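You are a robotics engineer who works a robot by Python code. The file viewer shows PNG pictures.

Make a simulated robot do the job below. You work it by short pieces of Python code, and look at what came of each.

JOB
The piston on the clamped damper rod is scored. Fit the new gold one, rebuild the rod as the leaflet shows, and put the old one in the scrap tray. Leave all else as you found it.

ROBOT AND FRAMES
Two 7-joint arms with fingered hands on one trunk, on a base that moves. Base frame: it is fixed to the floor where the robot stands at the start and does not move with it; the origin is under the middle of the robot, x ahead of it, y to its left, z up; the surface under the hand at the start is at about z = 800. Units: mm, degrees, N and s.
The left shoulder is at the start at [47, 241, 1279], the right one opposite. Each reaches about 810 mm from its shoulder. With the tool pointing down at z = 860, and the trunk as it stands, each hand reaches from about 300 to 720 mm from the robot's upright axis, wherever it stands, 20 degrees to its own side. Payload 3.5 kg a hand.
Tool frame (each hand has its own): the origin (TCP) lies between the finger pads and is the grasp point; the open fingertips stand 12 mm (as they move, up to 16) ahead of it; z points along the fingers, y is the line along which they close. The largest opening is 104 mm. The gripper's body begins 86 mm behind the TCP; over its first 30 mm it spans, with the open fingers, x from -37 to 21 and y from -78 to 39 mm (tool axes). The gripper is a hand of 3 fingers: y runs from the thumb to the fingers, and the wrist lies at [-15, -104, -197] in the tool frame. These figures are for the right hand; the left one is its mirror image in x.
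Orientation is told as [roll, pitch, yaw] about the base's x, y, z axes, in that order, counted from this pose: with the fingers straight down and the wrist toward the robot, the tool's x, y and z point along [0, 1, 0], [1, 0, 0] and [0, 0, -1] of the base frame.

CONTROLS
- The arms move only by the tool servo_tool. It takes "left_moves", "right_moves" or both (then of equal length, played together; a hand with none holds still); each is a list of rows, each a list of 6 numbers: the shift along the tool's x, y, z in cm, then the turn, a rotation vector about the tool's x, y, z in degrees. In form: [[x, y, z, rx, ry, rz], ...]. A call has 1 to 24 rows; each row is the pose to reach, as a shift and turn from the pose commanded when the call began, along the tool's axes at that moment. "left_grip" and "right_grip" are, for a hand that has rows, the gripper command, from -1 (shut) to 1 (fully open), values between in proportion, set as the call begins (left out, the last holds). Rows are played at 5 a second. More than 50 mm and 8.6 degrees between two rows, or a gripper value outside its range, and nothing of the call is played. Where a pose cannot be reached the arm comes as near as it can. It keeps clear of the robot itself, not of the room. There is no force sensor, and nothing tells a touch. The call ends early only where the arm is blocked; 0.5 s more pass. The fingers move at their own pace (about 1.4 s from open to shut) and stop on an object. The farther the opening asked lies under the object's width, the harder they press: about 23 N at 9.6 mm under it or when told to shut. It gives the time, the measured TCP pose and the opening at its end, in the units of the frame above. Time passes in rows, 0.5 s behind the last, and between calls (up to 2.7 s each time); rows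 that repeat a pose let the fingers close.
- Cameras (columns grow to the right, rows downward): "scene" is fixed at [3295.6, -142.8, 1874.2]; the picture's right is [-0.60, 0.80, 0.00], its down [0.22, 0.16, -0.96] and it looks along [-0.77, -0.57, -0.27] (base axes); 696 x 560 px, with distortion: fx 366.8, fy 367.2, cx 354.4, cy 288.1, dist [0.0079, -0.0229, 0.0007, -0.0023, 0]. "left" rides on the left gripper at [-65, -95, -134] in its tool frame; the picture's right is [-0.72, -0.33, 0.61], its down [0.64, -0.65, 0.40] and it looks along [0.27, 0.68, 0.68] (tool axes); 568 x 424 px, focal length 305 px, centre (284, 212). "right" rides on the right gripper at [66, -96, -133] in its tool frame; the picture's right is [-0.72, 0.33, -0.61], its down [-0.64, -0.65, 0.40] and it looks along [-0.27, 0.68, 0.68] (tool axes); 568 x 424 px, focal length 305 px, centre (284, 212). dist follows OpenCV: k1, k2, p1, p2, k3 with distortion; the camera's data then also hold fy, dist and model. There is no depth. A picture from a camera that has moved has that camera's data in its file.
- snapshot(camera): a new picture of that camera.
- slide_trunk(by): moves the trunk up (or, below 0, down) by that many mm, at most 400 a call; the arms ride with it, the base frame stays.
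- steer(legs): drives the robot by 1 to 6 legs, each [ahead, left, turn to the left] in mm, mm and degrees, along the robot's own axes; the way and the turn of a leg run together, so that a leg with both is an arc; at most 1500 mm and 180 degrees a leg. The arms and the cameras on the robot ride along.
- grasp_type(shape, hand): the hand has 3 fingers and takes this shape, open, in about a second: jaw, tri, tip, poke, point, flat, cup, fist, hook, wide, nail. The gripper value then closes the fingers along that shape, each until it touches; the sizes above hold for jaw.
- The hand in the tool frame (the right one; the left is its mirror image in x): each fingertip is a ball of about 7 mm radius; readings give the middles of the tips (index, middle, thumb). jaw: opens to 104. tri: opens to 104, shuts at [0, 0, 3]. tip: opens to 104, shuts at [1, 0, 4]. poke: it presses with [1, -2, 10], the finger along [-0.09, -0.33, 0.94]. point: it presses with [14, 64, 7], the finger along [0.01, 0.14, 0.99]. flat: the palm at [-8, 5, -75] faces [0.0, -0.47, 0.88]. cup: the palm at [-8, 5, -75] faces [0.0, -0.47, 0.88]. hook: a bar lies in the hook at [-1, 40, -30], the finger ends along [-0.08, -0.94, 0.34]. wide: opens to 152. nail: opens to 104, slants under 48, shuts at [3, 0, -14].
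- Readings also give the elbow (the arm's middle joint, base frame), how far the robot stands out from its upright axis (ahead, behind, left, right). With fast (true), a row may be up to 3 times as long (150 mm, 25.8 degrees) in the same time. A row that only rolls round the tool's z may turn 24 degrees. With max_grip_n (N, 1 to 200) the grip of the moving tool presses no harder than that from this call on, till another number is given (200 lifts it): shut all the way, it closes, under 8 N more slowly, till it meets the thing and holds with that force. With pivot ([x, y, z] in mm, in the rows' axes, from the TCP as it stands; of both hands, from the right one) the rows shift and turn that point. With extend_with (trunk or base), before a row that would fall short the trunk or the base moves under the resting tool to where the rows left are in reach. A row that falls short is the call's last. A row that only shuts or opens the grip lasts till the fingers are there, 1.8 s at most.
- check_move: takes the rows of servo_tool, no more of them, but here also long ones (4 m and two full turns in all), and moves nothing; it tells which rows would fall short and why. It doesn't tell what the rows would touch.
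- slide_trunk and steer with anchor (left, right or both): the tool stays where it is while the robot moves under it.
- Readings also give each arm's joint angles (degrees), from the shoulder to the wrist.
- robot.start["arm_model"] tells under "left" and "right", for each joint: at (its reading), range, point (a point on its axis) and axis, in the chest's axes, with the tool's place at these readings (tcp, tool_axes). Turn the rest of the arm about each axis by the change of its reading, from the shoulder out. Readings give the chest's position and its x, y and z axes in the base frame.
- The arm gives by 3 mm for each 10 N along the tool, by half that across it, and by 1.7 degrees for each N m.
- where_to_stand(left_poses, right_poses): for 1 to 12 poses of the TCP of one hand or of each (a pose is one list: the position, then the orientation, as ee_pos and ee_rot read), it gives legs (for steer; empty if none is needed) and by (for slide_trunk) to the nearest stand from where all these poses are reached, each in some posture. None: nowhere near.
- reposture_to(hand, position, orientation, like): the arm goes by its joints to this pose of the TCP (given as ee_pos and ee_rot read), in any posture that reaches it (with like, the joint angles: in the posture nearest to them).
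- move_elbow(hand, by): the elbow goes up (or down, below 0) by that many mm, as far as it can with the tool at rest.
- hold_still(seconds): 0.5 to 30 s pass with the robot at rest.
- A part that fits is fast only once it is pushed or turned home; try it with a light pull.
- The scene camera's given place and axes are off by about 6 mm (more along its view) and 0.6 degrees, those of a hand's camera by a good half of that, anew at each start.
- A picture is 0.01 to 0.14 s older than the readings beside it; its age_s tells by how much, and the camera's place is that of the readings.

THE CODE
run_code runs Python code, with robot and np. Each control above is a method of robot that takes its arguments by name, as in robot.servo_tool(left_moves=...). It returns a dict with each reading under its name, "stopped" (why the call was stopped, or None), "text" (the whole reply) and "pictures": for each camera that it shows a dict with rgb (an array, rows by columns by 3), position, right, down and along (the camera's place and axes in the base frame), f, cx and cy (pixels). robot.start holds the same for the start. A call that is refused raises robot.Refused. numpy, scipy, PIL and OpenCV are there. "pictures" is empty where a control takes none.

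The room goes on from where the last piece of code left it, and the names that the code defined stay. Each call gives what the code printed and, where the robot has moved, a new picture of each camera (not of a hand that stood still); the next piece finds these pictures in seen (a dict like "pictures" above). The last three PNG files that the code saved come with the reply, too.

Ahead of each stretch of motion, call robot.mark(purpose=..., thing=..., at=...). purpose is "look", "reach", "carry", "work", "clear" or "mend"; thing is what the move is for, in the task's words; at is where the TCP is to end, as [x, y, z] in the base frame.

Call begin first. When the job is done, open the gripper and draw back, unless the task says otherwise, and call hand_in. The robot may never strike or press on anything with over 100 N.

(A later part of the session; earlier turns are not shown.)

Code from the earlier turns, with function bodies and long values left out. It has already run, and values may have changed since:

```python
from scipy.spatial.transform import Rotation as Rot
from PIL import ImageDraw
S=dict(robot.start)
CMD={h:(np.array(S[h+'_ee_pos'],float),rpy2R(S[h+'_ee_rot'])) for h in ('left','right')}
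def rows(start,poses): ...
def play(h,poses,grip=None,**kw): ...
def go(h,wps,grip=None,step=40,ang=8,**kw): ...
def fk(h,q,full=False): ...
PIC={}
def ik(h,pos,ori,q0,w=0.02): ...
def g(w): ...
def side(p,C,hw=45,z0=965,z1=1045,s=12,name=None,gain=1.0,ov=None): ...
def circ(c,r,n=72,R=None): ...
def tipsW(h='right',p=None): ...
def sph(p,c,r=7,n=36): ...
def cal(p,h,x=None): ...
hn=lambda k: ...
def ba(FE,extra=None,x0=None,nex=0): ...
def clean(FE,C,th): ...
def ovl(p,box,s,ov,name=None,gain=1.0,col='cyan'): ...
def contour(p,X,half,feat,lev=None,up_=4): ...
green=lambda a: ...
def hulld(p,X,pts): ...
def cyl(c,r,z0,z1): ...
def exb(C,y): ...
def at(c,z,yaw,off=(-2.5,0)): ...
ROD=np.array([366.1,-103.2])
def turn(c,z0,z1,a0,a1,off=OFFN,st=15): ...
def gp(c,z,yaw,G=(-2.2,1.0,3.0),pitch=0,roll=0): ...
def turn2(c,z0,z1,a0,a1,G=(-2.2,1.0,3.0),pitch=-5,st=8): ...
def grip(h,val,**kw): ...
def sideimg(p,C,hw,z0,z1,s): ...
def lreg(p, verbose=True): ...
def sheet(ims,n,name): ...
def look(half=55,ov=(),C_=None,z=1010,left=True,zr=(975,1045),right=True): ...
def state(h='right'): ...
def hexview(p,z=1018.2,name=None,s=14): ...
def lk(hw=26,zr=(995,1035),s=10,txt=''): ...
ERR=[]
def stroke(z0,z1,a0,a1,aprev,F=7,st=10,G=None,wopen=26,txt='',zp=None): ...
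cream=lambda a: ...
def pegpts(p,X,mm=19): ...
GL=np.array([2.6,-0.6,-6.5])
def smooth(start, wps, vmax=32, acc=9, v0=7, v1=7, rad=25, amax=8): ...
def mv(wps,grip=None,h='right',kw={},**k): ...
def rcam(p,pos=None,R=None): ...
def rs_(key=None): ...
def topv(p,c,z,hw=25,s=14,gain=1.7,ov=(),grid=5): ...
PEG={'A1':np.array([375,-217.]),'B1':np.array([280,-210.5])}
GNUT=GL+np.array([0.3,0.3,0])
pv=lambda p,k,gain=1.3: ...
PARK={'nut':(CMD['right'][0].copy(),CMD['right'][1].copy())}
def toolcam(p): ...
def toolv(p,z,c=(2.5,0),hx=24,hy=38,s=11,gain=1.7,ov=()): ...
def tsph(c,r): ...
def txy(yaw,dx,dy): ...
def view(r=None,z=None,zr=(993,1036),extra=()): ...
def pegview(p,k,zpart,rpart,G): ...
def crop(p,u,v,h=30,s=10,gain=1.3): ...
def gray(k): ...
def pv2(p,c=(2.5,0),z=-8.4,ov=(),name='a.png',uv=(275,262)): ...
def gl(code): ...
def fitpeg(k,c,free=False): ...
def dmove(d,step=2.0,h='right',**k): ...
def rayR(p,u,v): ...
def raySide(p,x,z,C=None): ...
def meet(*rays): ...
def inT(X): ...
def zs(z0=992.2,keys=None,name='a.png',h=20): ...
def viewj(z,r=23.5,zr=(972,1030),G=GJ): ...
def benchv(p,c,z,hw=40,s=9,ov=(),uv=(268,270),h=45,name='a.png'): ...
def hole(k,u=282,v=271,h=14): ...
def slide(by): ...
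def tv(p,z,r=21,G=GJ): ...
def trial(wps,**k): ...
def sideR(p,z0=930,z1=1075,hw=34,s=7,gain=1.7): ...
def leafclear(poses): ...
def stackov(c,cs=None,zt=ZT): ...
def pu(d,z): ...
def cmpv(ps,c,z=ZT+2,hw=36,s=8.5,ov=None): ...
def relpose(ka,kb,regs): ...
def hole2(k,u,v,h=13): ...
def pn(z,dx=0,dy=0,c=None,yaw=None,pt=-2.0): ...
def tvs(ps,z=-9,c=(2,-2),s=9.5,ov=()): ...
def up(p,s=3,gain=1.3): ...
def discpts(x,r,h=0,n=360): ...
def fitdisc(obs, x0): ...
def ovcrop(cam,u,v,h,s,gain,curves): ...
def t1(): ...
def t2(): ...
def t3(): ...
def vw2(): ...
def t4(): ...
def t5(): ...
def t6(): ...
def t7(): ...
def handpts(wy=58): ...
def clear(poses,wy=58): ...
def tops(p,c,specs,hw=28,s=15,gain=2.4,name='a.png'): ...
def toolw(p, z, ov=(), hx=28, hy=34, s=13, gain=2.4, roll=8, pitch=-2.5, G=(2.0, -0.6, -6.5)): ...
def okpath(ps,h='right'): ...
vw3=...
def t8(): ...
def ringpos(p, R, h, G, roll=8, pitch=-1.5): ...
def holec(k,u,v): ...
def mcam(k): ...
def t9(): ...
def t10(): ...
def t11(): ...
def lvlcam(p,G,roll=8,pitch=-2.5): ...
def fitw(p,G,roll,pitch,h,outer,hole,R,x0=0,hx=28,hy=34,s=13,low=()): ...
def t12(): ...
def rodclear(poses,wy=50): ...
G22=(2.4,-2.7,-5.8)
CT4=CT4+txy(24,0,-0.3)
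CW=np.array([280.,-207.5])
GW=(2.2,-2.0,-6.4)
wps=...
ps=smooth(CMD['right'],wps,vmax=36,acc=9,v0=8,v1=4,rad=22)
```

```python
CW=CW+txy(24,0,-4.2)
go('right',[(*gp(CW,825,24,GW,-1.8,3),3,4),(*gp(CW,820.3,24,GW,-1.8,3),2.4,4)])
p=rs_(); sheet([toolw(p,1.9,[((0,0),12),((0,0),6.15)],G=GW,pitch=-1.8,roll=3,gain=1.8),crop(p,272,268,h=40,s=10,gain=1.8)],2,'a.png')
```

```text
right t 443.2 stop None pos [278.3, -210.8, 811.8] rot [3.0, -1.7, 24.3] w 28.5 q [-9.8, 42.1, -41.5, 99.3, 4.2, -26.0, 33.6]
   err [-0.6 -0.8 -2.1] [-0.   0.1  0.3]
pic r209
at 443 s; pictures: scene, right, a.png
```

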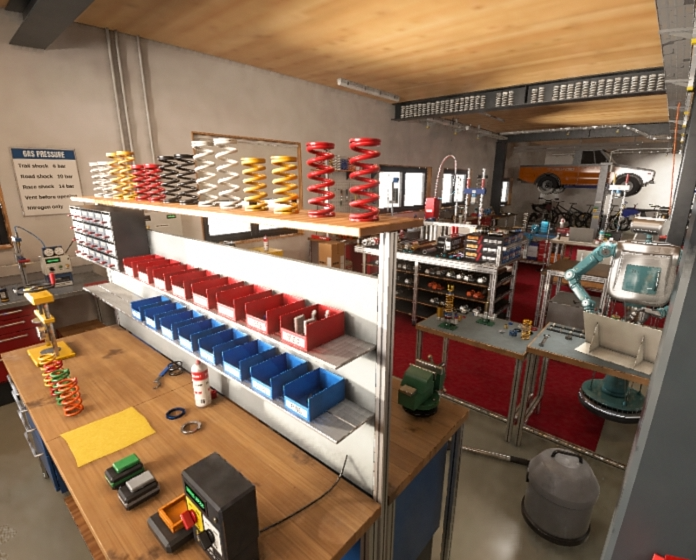

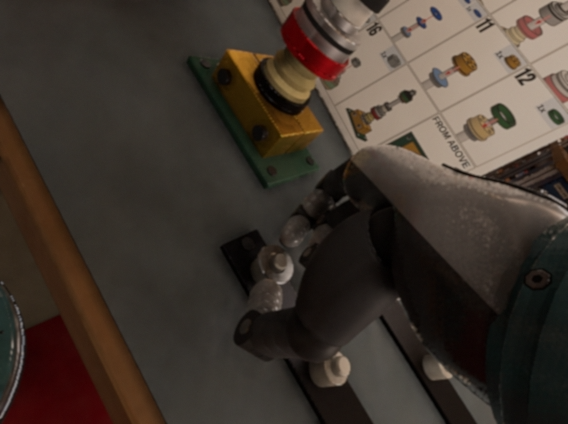

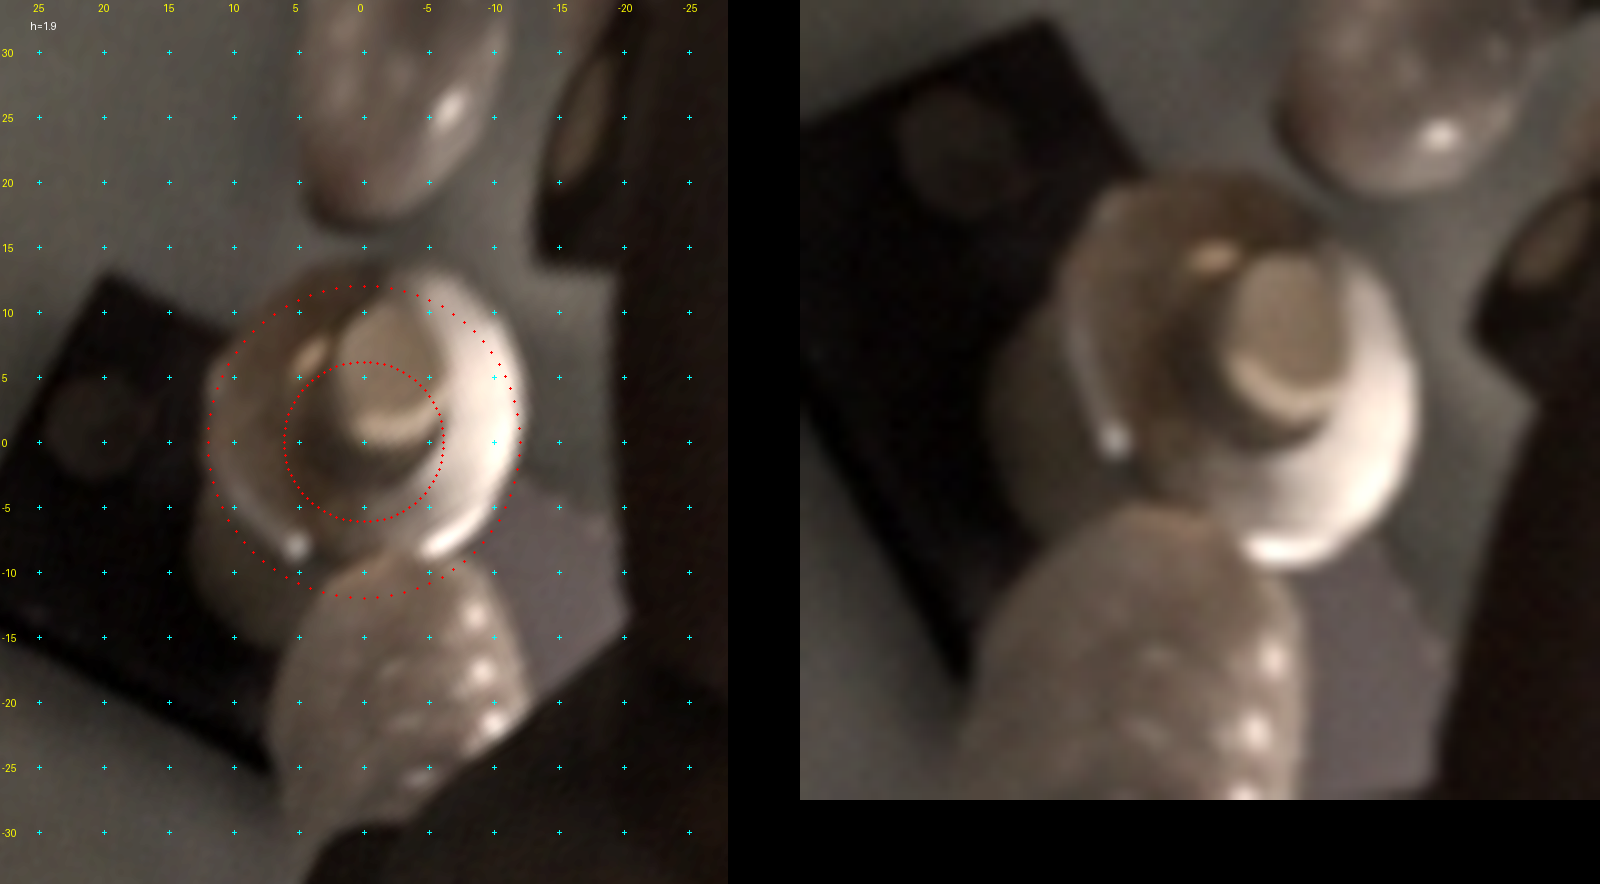

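```python
x=relpose('r208','r209',[((180,315,160,200),807),((330,540,10,150),'leaf'),((205,255,238,275),806),((300,450,362,400),820),((215,310,60,165),825)])
def t13():
    a=rcam(PIC['r208']); pc,Rc=PIC['r209']['cmd']; b=rcam(PIC['r209'],pc+x[:3],Rot.from_rotvec(np.radians(x[3:])).as_matrix()@Rc)
    print('pin top',meet(rayR(a,232+(1178-800)/10-.5,228+462/10-.5),rayR(b,232+(1290-800)/10-.5,228+318/10-.5)))
    print('true nail z now',(pc+x[:3]+Rc@np.array(GW)).round(1))
    sheet([topv(a,(277,-209),822.2,20,20,1.8,ov=[circ([275.5,-209.5,822.2],12)]),topv(b,(277,-209),822.2,20,20,1.8,ov=[circ([275.5,-209.5,822.2],12)])],2,'a.png')
t13()
```

```text
r208 r209 70 true-cmd [-2.4  -1.24 -1.59 -0.32 -0.2  -0.2 ] 0.35
pin top (array([ 280.33159477, -209.58691416,  820.52528895]), [0.19, 0.19])
true nail z now [ 273.8 -210.5  818.7]
at 443 s; pictures: a.png
```

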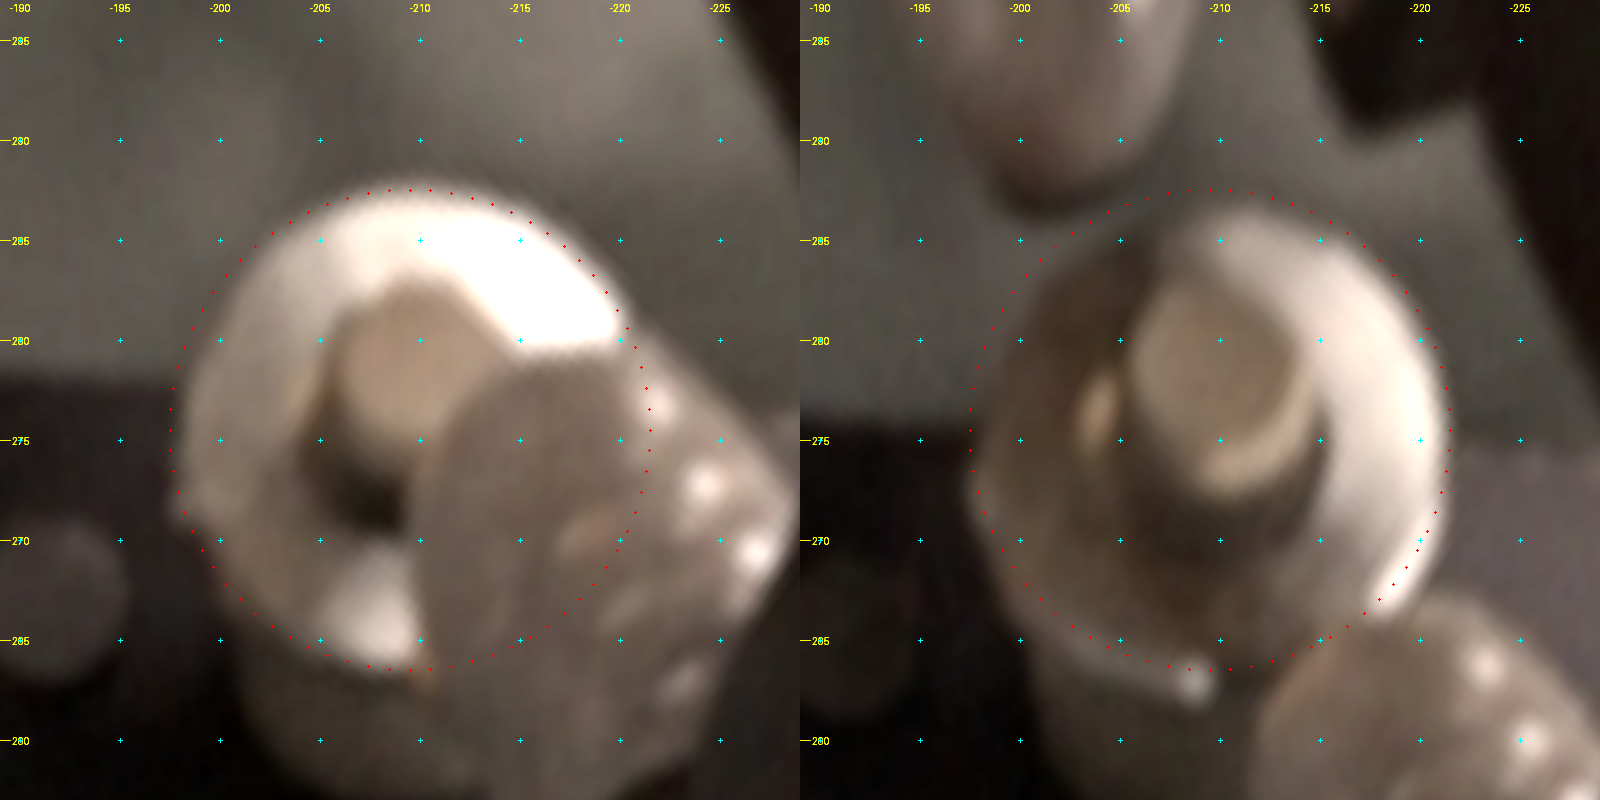

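```python
CW=CW+txy(24,0,0.8)
go('right',[(*gp(CW,821.6,24,GW,-1.8,3),2,4)])
p0=rs_()
grip('right',g(12),max_grip_n=5)
p=rs_(); sheet([toolw(q,2.5,[((0,0),12),((0,0),6.15)],G=GW,pitch=-1.8,roll=3,gain=1.8) for q in (p0,p)],2,'a.png')
```

```text
right t 443.6 stop None pos [278.6, -211.3, 813.5] rot [3.0, -1.8, 24.3] w 28.5 q [-9.8, 42.3, -41.5, 99.8, 4.3, -26.4, 33.6]
   err [-1.1 -1.6 -1.7] [-0.  -0.   0.3]
pic r210
right t 444.9 stop None pos [279.1, -211.7, 813.6] rot [3.0, -1.7, 24.3] w 18.8 q [-9.7, 42.3, -41.5, 99.8, 4.4, -26.4, 33.6]
   tips [[3.3, 16.0, -12.4], [-9.2, -3.0, -51.6], [3.2, -18.4, -15.2]] [[292.2, -202.9, 826.6], [279.9, -224.4, 864.5], [260.9, -217.3, 828.4]]
pic r211
at 445 s; pictures: scene, right, a.png
```

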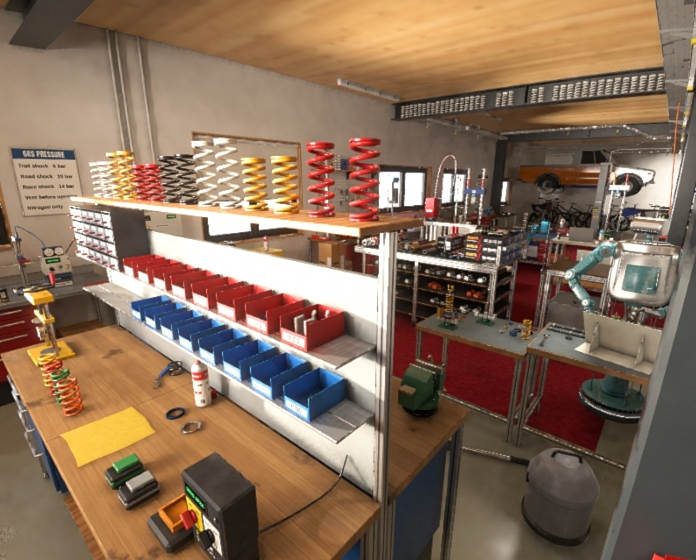

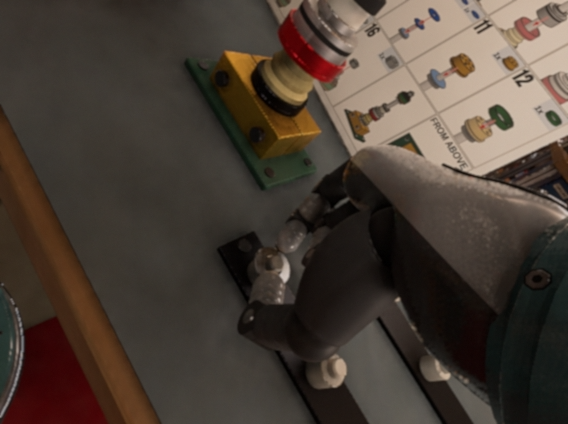

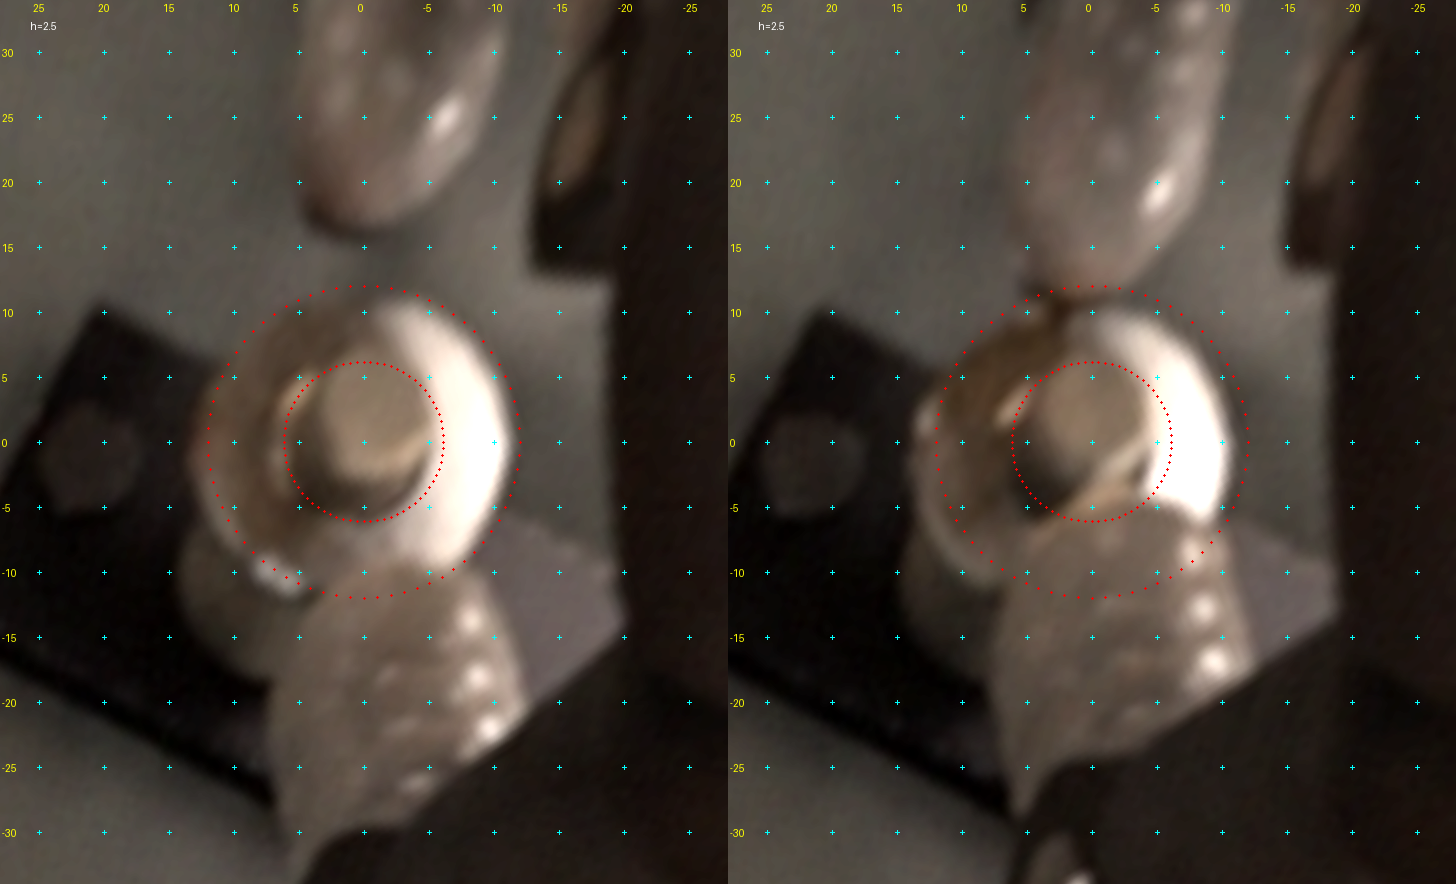

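```python
robot.mark(purpose='carry',thing='washer',at=[368,-101,1024])
go('right',[(*gp(CW,829,24,GW,-1.8,3),3.5,4),(*gp(CW+[1,1],850,24,GW,-1.8,3),10,4)])
p=rs_(); sheet([toolw(q,1.5,[((1.2,-0.5),12),((1.2,-0.5),6.15)],G=GW,pitch=-1.8,roll=3,gain=1.8) for q in (PIC['r211'],p)],2,'a.png'); print(S['right_fingertips'])
```

```text
right t 446.5 stop None pos [278.7, -209.7, 841.7] rot [3.0, -1.7, 24.3] w 18.0 q [-10.2, 45.5, -41.2, 106.6, 4.8, -30.8, 35.5]
   err [-2.  -1.  -1.9] [-0.   0.1  0.3]
pic r212
[[3.3, 16.0, -12.4], [-8.9, -2.9, -57.0], [3.2, -18.4, -15.2]]
at 447 s; pictures: scene, right, a.png
```

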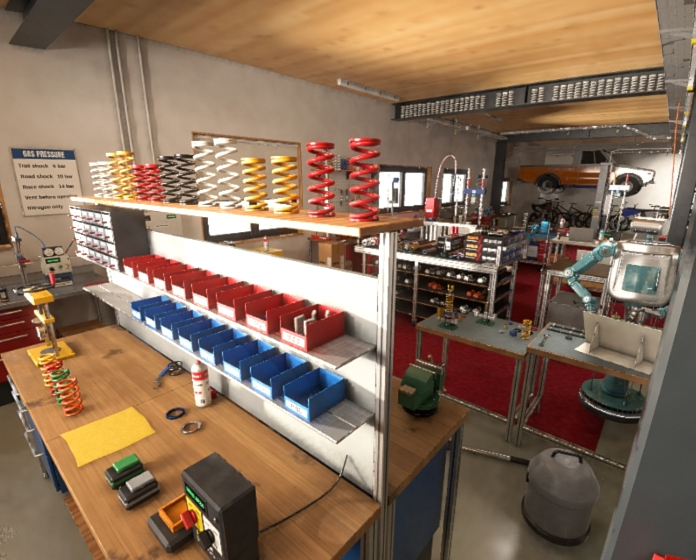

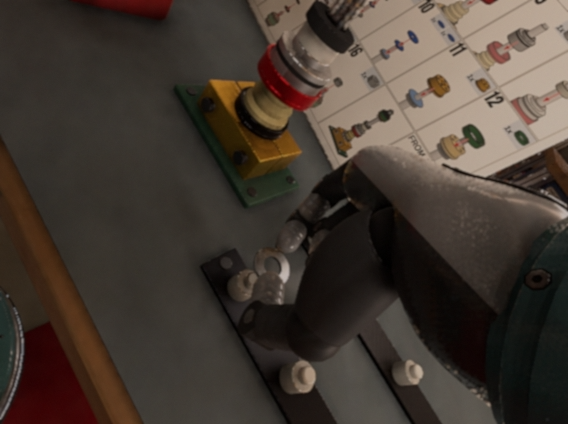

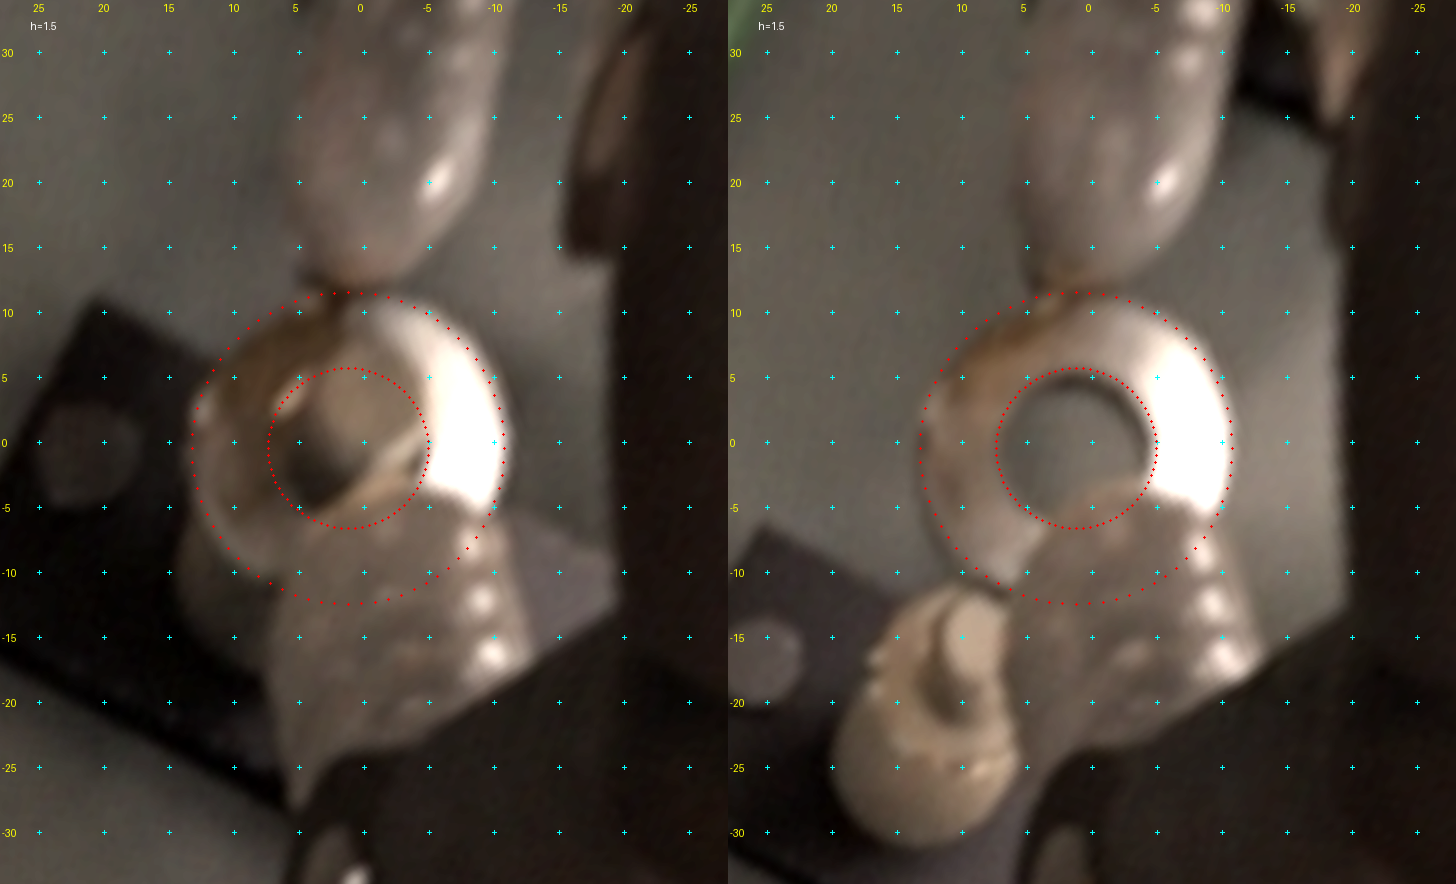

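```python
GW=(3.4,-2.5,-6.6)
CT5=CT4.copy()
wps=[gp((290,-195),940,24,GW,-1.8,3),gp((322,-160),1040,24,GW,-1.8,3),gp(CT5+[-2,-3],1043,24,GW,-1.8,3),gp(CT5,1031,24,GW,-1.8,3)]
ps=smooth(CMD['right'],wps,vmax=34,acc=8,v0=10,v1=3,rad=20); print(np.round([q[0] for q in ps]))
if okpath(ps) and rodclear(ps)>5:
    play('right',ps)
    pr,pl=vw3()
```

```text
[[ 282. -207.  856.]
 [ 285. -204.  875.]
 [ 289. -201.  901.]
 [ 294. -196.  931.]
 [ 302. -187.  960.]
 [ 311. -178.  988.]
 [ 320. -168. 1016.]
 [ 335. -149. 1034.]
 [ 351. -127. 1035.]
 [ 363. -112. 1036.]
 [ 369. -103. 1030.]
 [ 370. -102. 1024.]]
rows 12 max dq 7 ik err 0.0 [ 18.  34. -45. 127.  18. -76.  34.] every row is in reach | right fingertips at the last pose, as  {'rod': 21, 'jaws': 53, 'plate': 64, 'stripA': 66, 'stripB': 55, 'nut': 55, 'B1': 37}
right t 449.4 stop None pos [368.2, -103.1, 1023.1] rot [3.0, -1.7, 24.3] w 18.2 q [17.3, 33.7, -44.4, 126.9, 18.5, -75.5, 33.8]
   err [-1.5 -1.1 -1.2] [-0.   0.1  0.3]
pic r213
   w 18.2
at 449 s; pictures: scene, right, w0.png
```

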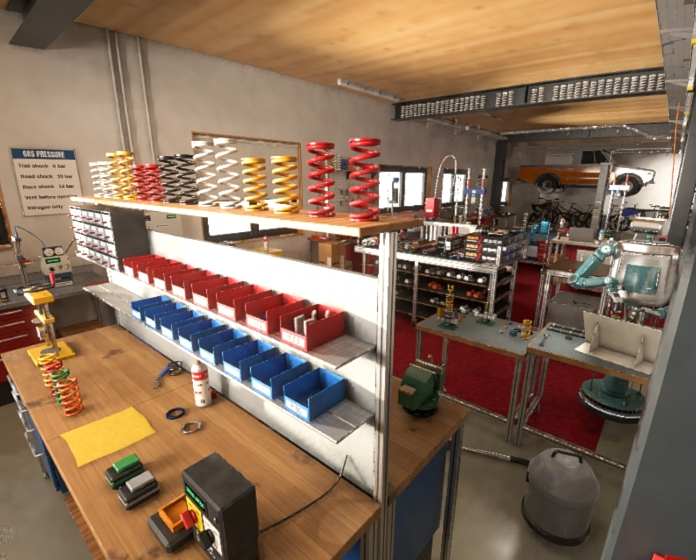

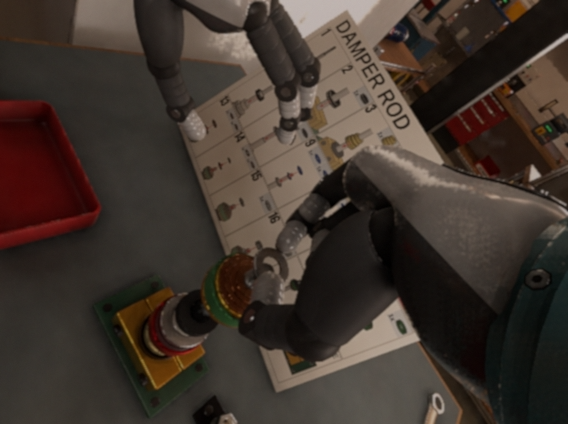

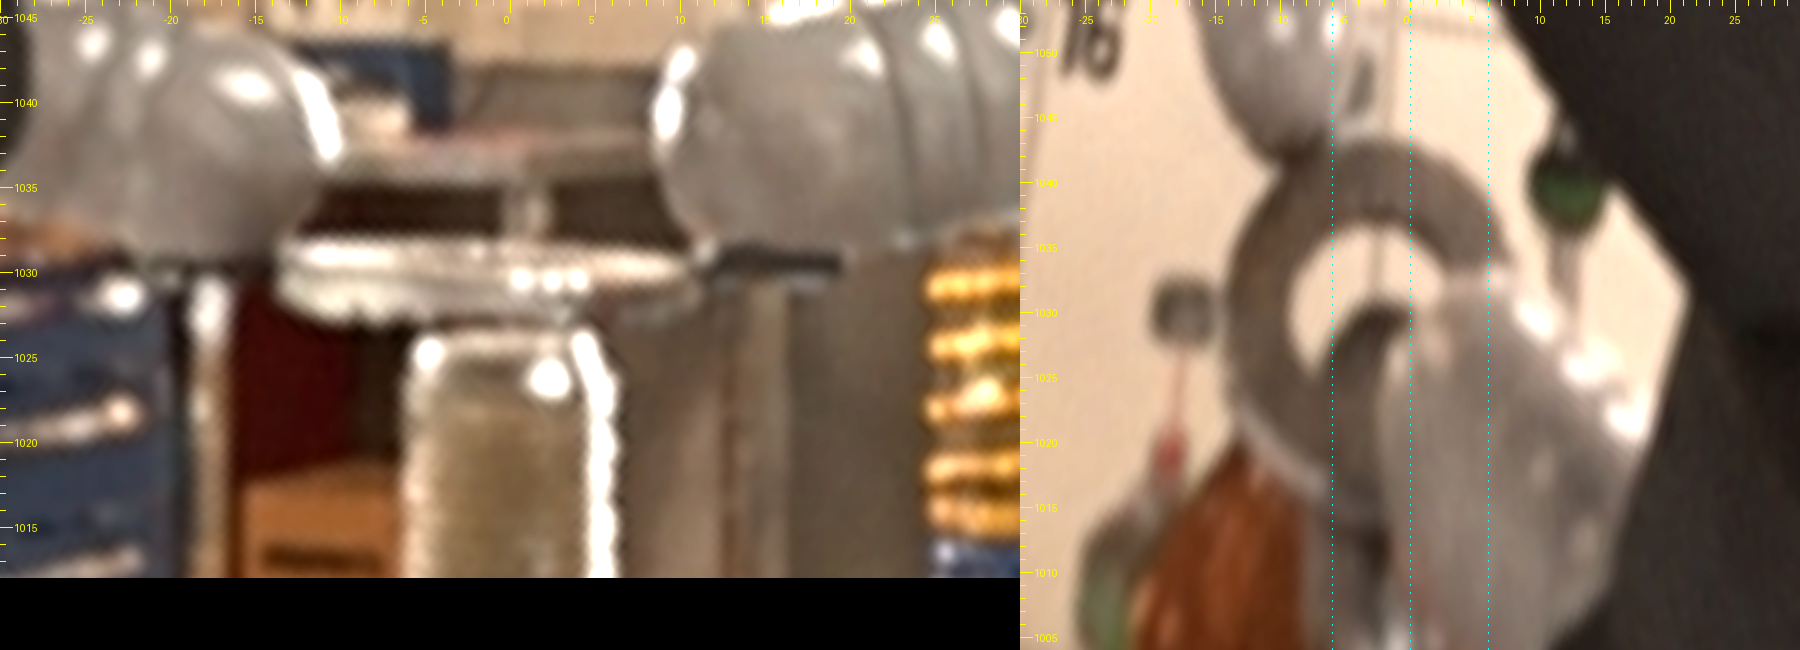

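```python
CT5=CT5+txy(24,-0.3,-1.0)
go('right',[(*gp(CT5,1030,24,GW,-1.2,3),1.5,6),(*gp(CT5,1027.8,24,GW,-1.0,3),1.2,6)])
pr,pl=vw3(zr=(1008,1042))
```

```text
right t 450.4 stop None pos [367.8, -105.2, 1019.9] rot [2.9, -1.3, 24.3] w 18.2 q [17.2, 33.8, -44.5, 126.5, 18.6, -75.4, 33.6]
   err [-1.  -2.5 -1.2] [ 0.  -0.3  0.3]
pic r214
   w 18.2
at 450 s; pictures: scene, w1.png
```

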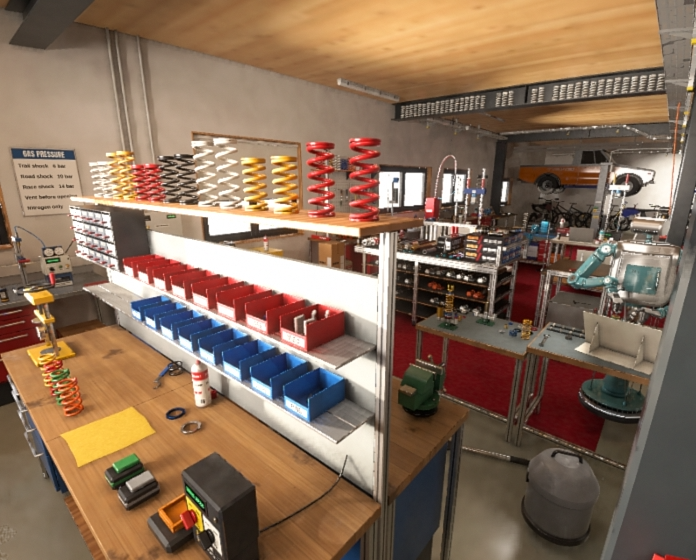

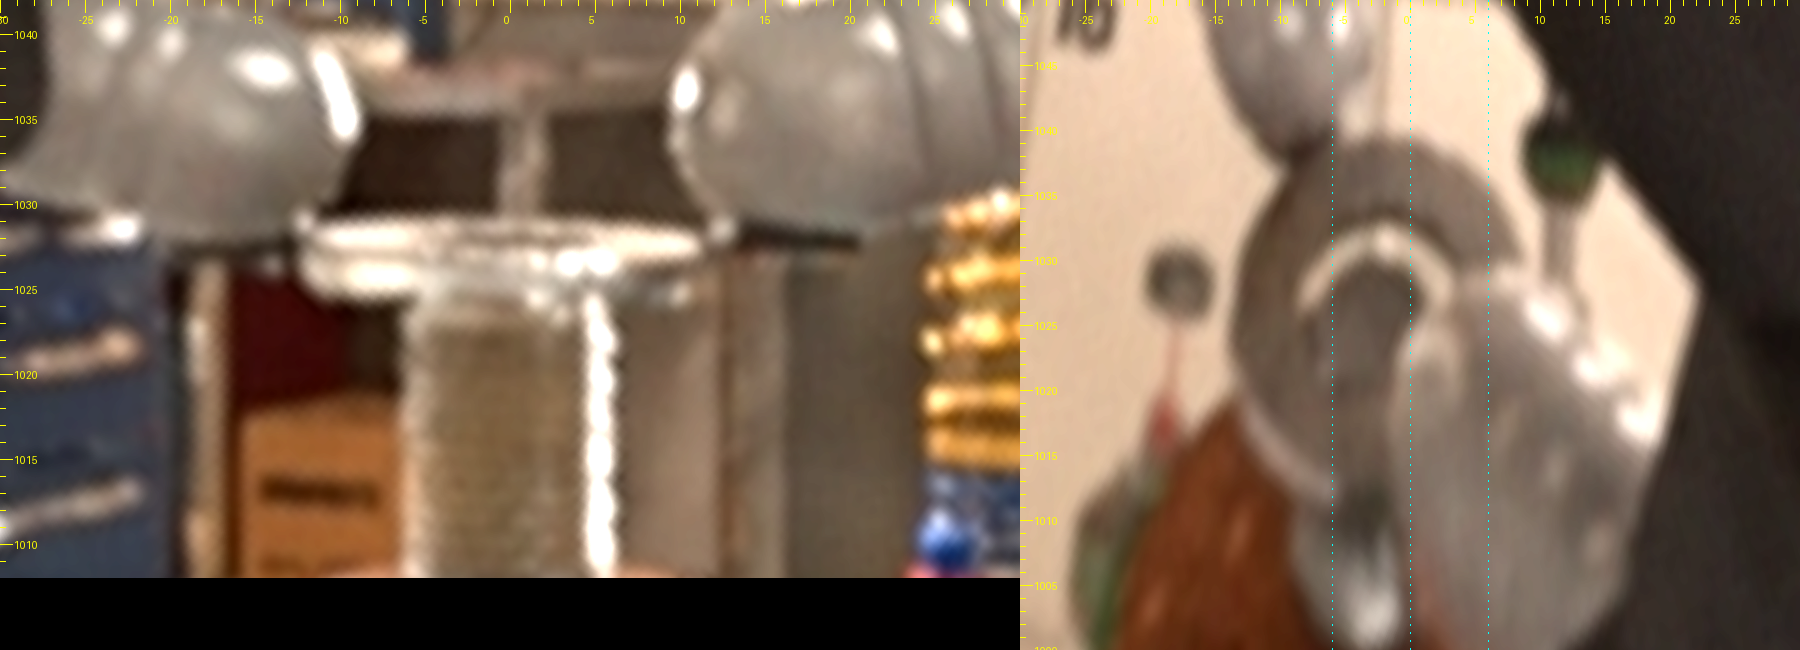

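```python
CT5=CT5+txy(24,0.6,0)
go('right',[(*gp(CT5,1027.0,24,GW,-1.0,3),1.5,6),(*gp(CT5,1021.3,24,GW,-1.0,3),1.45,6)])
pr,pl=vw3(zr=(1002,1036))
```

```text
right t 451.6 stop None pos [368.5, -103.7, 1015.2] rot [2.9, -0.9, 24.4] w 18.2 q [17.1, 33.3, -44.9, 125.6, 18.1, -75.2, 33.5]
   err [-0.1 -1.5  0.6] [-0.1  0.1  0.4]
pic r215
   w 18.2
at 452 s; pictures: scene, right, w2.png
```

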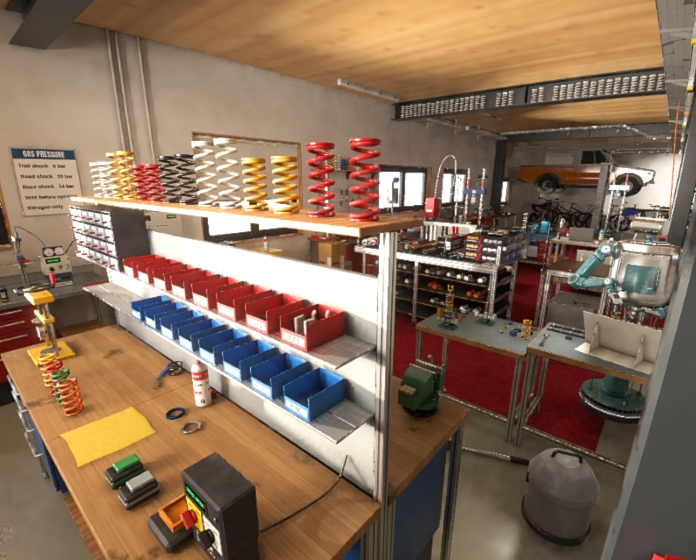

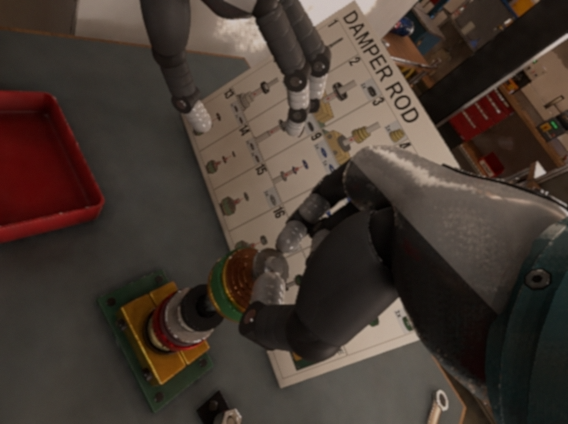

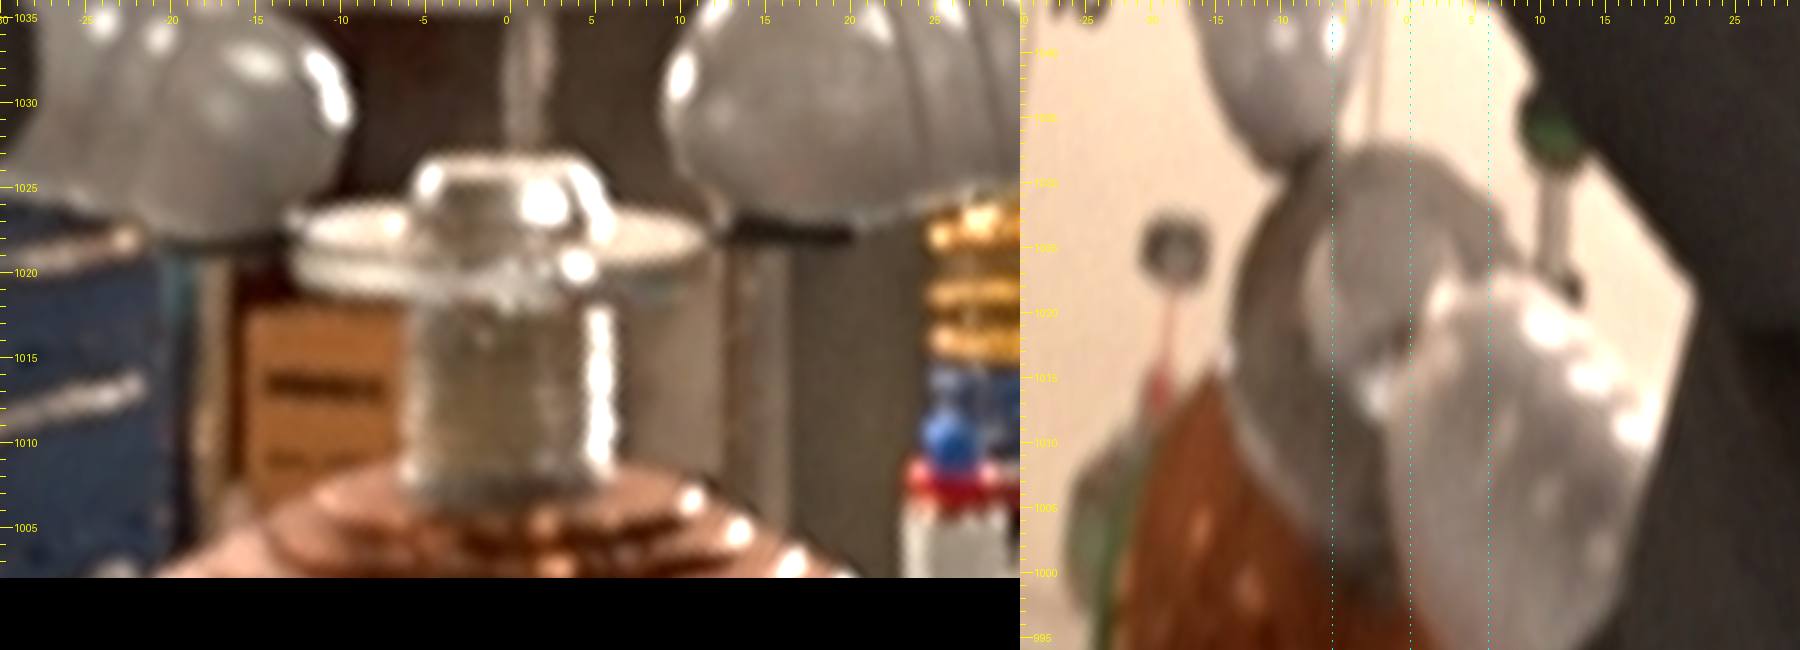

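```python
robot.mark(purpose='clear',thing='washer',at=[369,-103,1015])
grip('right',g(27),max_grip_n=6)
pr,pl=vw3(zr=(995,1029))
print(PARK, GNUT, GL, PEG)
```

```text
right t 452.7 stop None pos [368.1, -101.6, 1014.1] rot [2.9, -0.9, 24.4] w 26.4 q [17.0, 33.3, -45.0, 125.5, 18.0, -75.0, 33.5]
   tips [[2.2, 20.2, -12.4], [-8.9, -4.3, -50.7], [2.7, -21.7, -15.0]] [[385.7, -91.9, 1026.9], [368.2, -114.1, 1064.2], [347.3, -108.9, 1028.9]]
pic r216
   w 26.4
{'nut': (array([ 377.40138949, -216.09658325,  813.5       ]), array([[-0.88294759,  0.46947156,  0.        ],
       [ 0.46947156,  0.88294759,  0.        ],
       [ 0.        ,  0.        , -1.        ]])), 'washer': {'c': array([ 279. , -208.9]), 'note': 'r96 seated; hole 12.3'}, 'band': (array([ 430.81110131, -413.5589865 ,  815.9       ]), array([[-0.40673664,  0.91354546,  0.        ],
       [ 0.91354546,  0.40673664,  0.        ],
       [ 0.        ,  0.        , -1.        ]])), 'old': (array([ 446.81110131, -338.5589865 ,  815.9       ]), array([[-0.40673664,  0.91354546,  0.        ],
       [ 0.91354546,  0.40673664,  0.        ],
       [ 0.        ,  0.        , -1.        ]]))} [ 2.9 -0.3 -6.5] [ 2.6 -0.6 -6.5] {'A1': array([ 373.5, -215.3]), 'B1': array([ 279. , -208.9]), 'A2': array([ 368.8, -281. ]), 'B2': array([ 274.2, -274.7]), 'A3': array([ 366.2, -347. ]), 'B3': array([ 271.2, -341.5]), 'A4': array([ 361.8, -412. ]), 'B4': array([ 266.8, -407. ]), 'A5': array([ 357.4, -477. ]), 'B5': array([ 262.4, -472.5])}
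at 453 s; pictures: scene, right, w0.png
```

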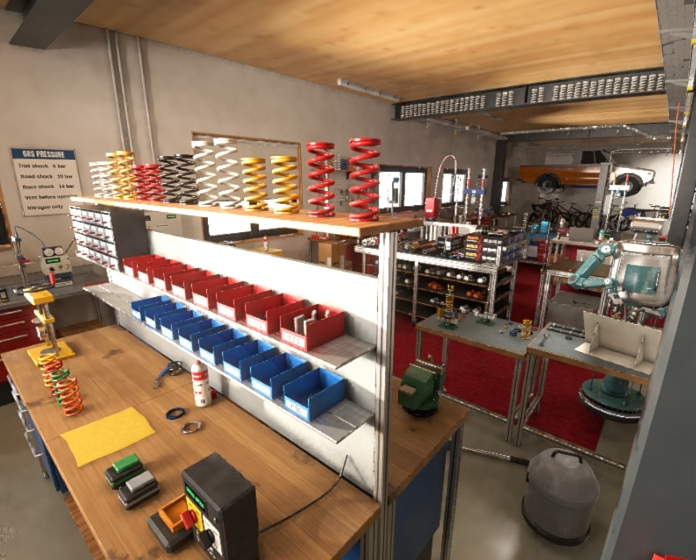

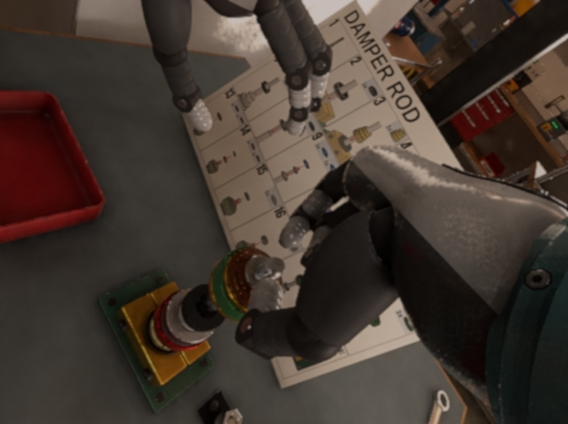

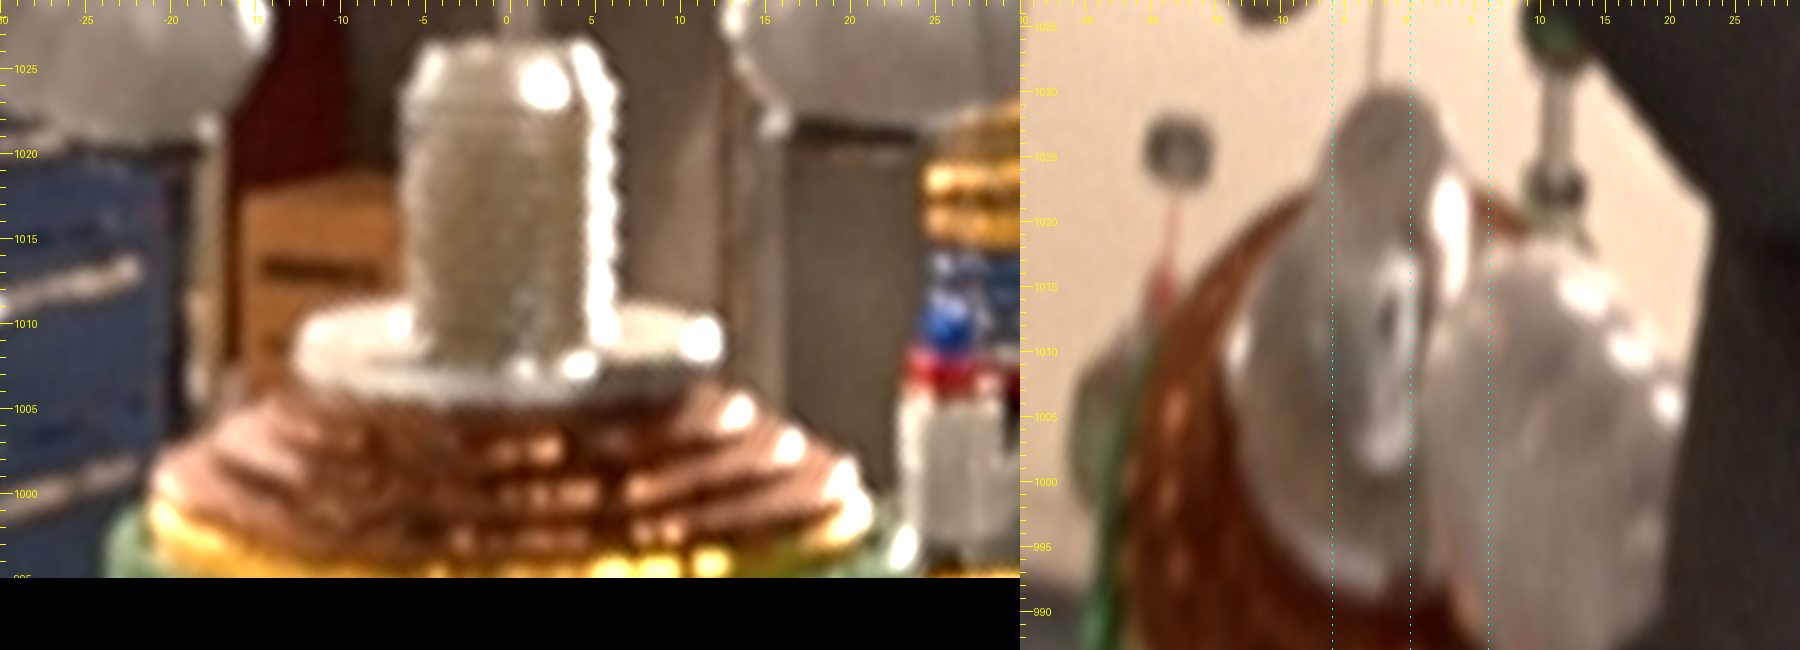

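```python
print(sorted([k for k in PIC if k.startswith('l') and k[1:].isdigit() and int(k[1:])<100],key=lambda k:int(k[1:])))
print(S['right_elbow'],S['right_joint angles'],S["right joints allow a turn about the tool's z of"])
print([(a,np.round(e,1).tolist()) for a,e in ERR[-12:]])
ks=[k for k in ('l72','l73','l74','l75','l79','l80','l216') if k in PIC]
ims=[]
for k in ks:
    im=side(lreg(PIC[k],False),ROD,30,968,1032,7.5,None,gain=1.2); ImageDraw.Draw(im).text((60,40),k,fill='white'); ims.append(im)
sheet(ims,4,'a.png')
```

```text
['l0', 'l2', 'l4', 'l5', 'l6', 'l7', 'l8', 'l9', 'l10', 'l11', 'l12', 'l13', 'l14', 'l15', 'l16', 'l17', 'l18', 'l19', 'l20', 'l21', 'l22', 'l23', 'l24', 'l25', 'l26', 'l27', 'l28', 'l29', 'l30', 'l31', 'l32', 'l33', 'l34', 'l35', 'l36', 'l37', 'l38', 'l39', 'l40', 'l41', 'l42', 'l43', 'l44', 'l45', 'l46', 'l47', 'l48', 'l49', 'l50', 'l51', 'l52', 'l53', 'l54', 'l55', 'l56', 'l57', 'l58', 'l59', 'l60', 'l61', 'l62', 'l63', 'l64', 'l65', 'l66', 'l67', 'l68', 'l69', 'l70', 'l71', 'l77', 'l78', 'l79', 'l80', 'l81', 'l82', 'l83', 'l84', 'l85', 'l86', 'l87', 'l97', 'l98', 'l99']
[118.1, -390.8, 1143.3] [17.0, 33.3, -45.0, 125.5, 18.0, -75.0, 33.5] [70.0, -230.0]
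[(0, [-0.9, -2.5, -0.2]), (180, [0.9, 0.4, 0.3]), (0, [-2.0, -0.7, -1.3]), (180, [0.9, 1.1, 0.5]), (0, [-1.1, -1.6, 0.8]), (180, [0.3, -0.6, -1.2]), (0, [-2.3, -1.3, -1.4]), (180, [-0.5, 1.1, -0.9]), (0, [-0.8, -0.5, -0.7]), (180, [-1.1, -0.9, 0.9]), (0, [-0.3, -1.1, 0.4]), (180, [-0.1, 0.6, -0.6])]
at 453 s; pictures: a.png
```

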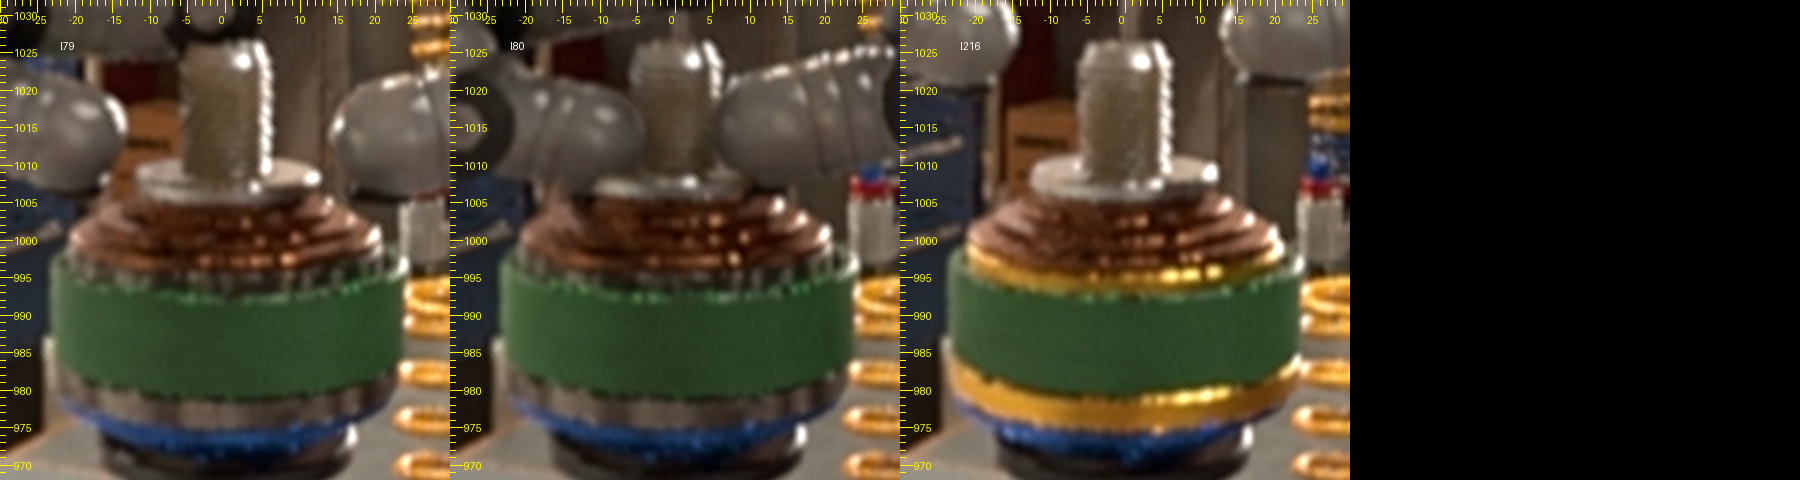

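```python
def t14():
    ps=turn2(ROD,1020,1020,24,180,GL,0,st=13)+turn2(ROD,1020,1020,180,0,GL,0,st=15)
    q=np.array(S['right_joint angles'])
    for i,(p_,R_) in enumerate(ps):
        q,e=ik('right',p_,R_,q)
        if i%2==1: print(round(np.degrees(np.arctan2(R_[1,1],R_[0,1]))),q.round(),round(e,1),fk('right',q,True)[2][3].round())
    r=robot.check_move(right_moves=rows(CMD['right'],ps)); print(r['text'][:400])
    ims=[]
    for k in ('l2','l5','l30','l50','l60','l64','l66','l68','l69','l70','l71','l77'):
        im=side(lreg(PIC[k],False),ROD,26,1000,1036,8.5,None,gain=1.2); ImageDraw.Draw(im).text((60,40),k,fill='white'); ims.append(im)
    sheet(ims,4,'a.png')
t14()
```

```text
50 [ 25.  39. -48. 121.  40. -66.   8.] 0.0 [ 146. -415. 1171.]
76 [ 33.  40. -51. 111.  64. -64. -26.] 0.0 [ 172. -417. 1189.]
102 [ 40.  35. -53. 100.  80. -75. -56.] 0.0 [ 204. -395. 1196.]
128 [ 47.  28. -57.  89.  88. -88. -80.] 0.0 [ 237. -363. 1206.]
154 [  53.   21.  -63.   79.   89. -101. -101.] 0.0 [ 265. -326. 1219.]
180 [  58.   15.  -70.   73.   87. -110. -122.] 0.0 [ 283. -293. 1232.]
150 [ 52.  22. -62.  80.  89. -99. -98.] 0.0 [ 261. -332. 1216.]
120 [ 44.  30. -55.  92.  86. -85. -73.] 0.0 [ 227. -373. 1201.]
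90 [ 35.  37. -50. 105.  73. -71. -43.] 0.0 [ 186. -403. 1187.]
60 [ 24.  37. -43. 117.  48. -67.  -8.] 0.0 [ 144. -407. 1164.]
30 [ 14.  29. -39. 125.  19. -77.  21.] 0.0 [ 109. -372. 1129.]
0 [  9.  17. -40. 126.  -7. -92.  43.] 0.0 [  89. -312. 1102.]
every row is in reach
right fingertips at the last pose, as now bent (base frame): [[386.0, -105.0, 1025.0], [361.0, -116.0, 1062.0], [344.0, -105.0, 1027.0]]
at 453 s; pictures: scene, a.png
```

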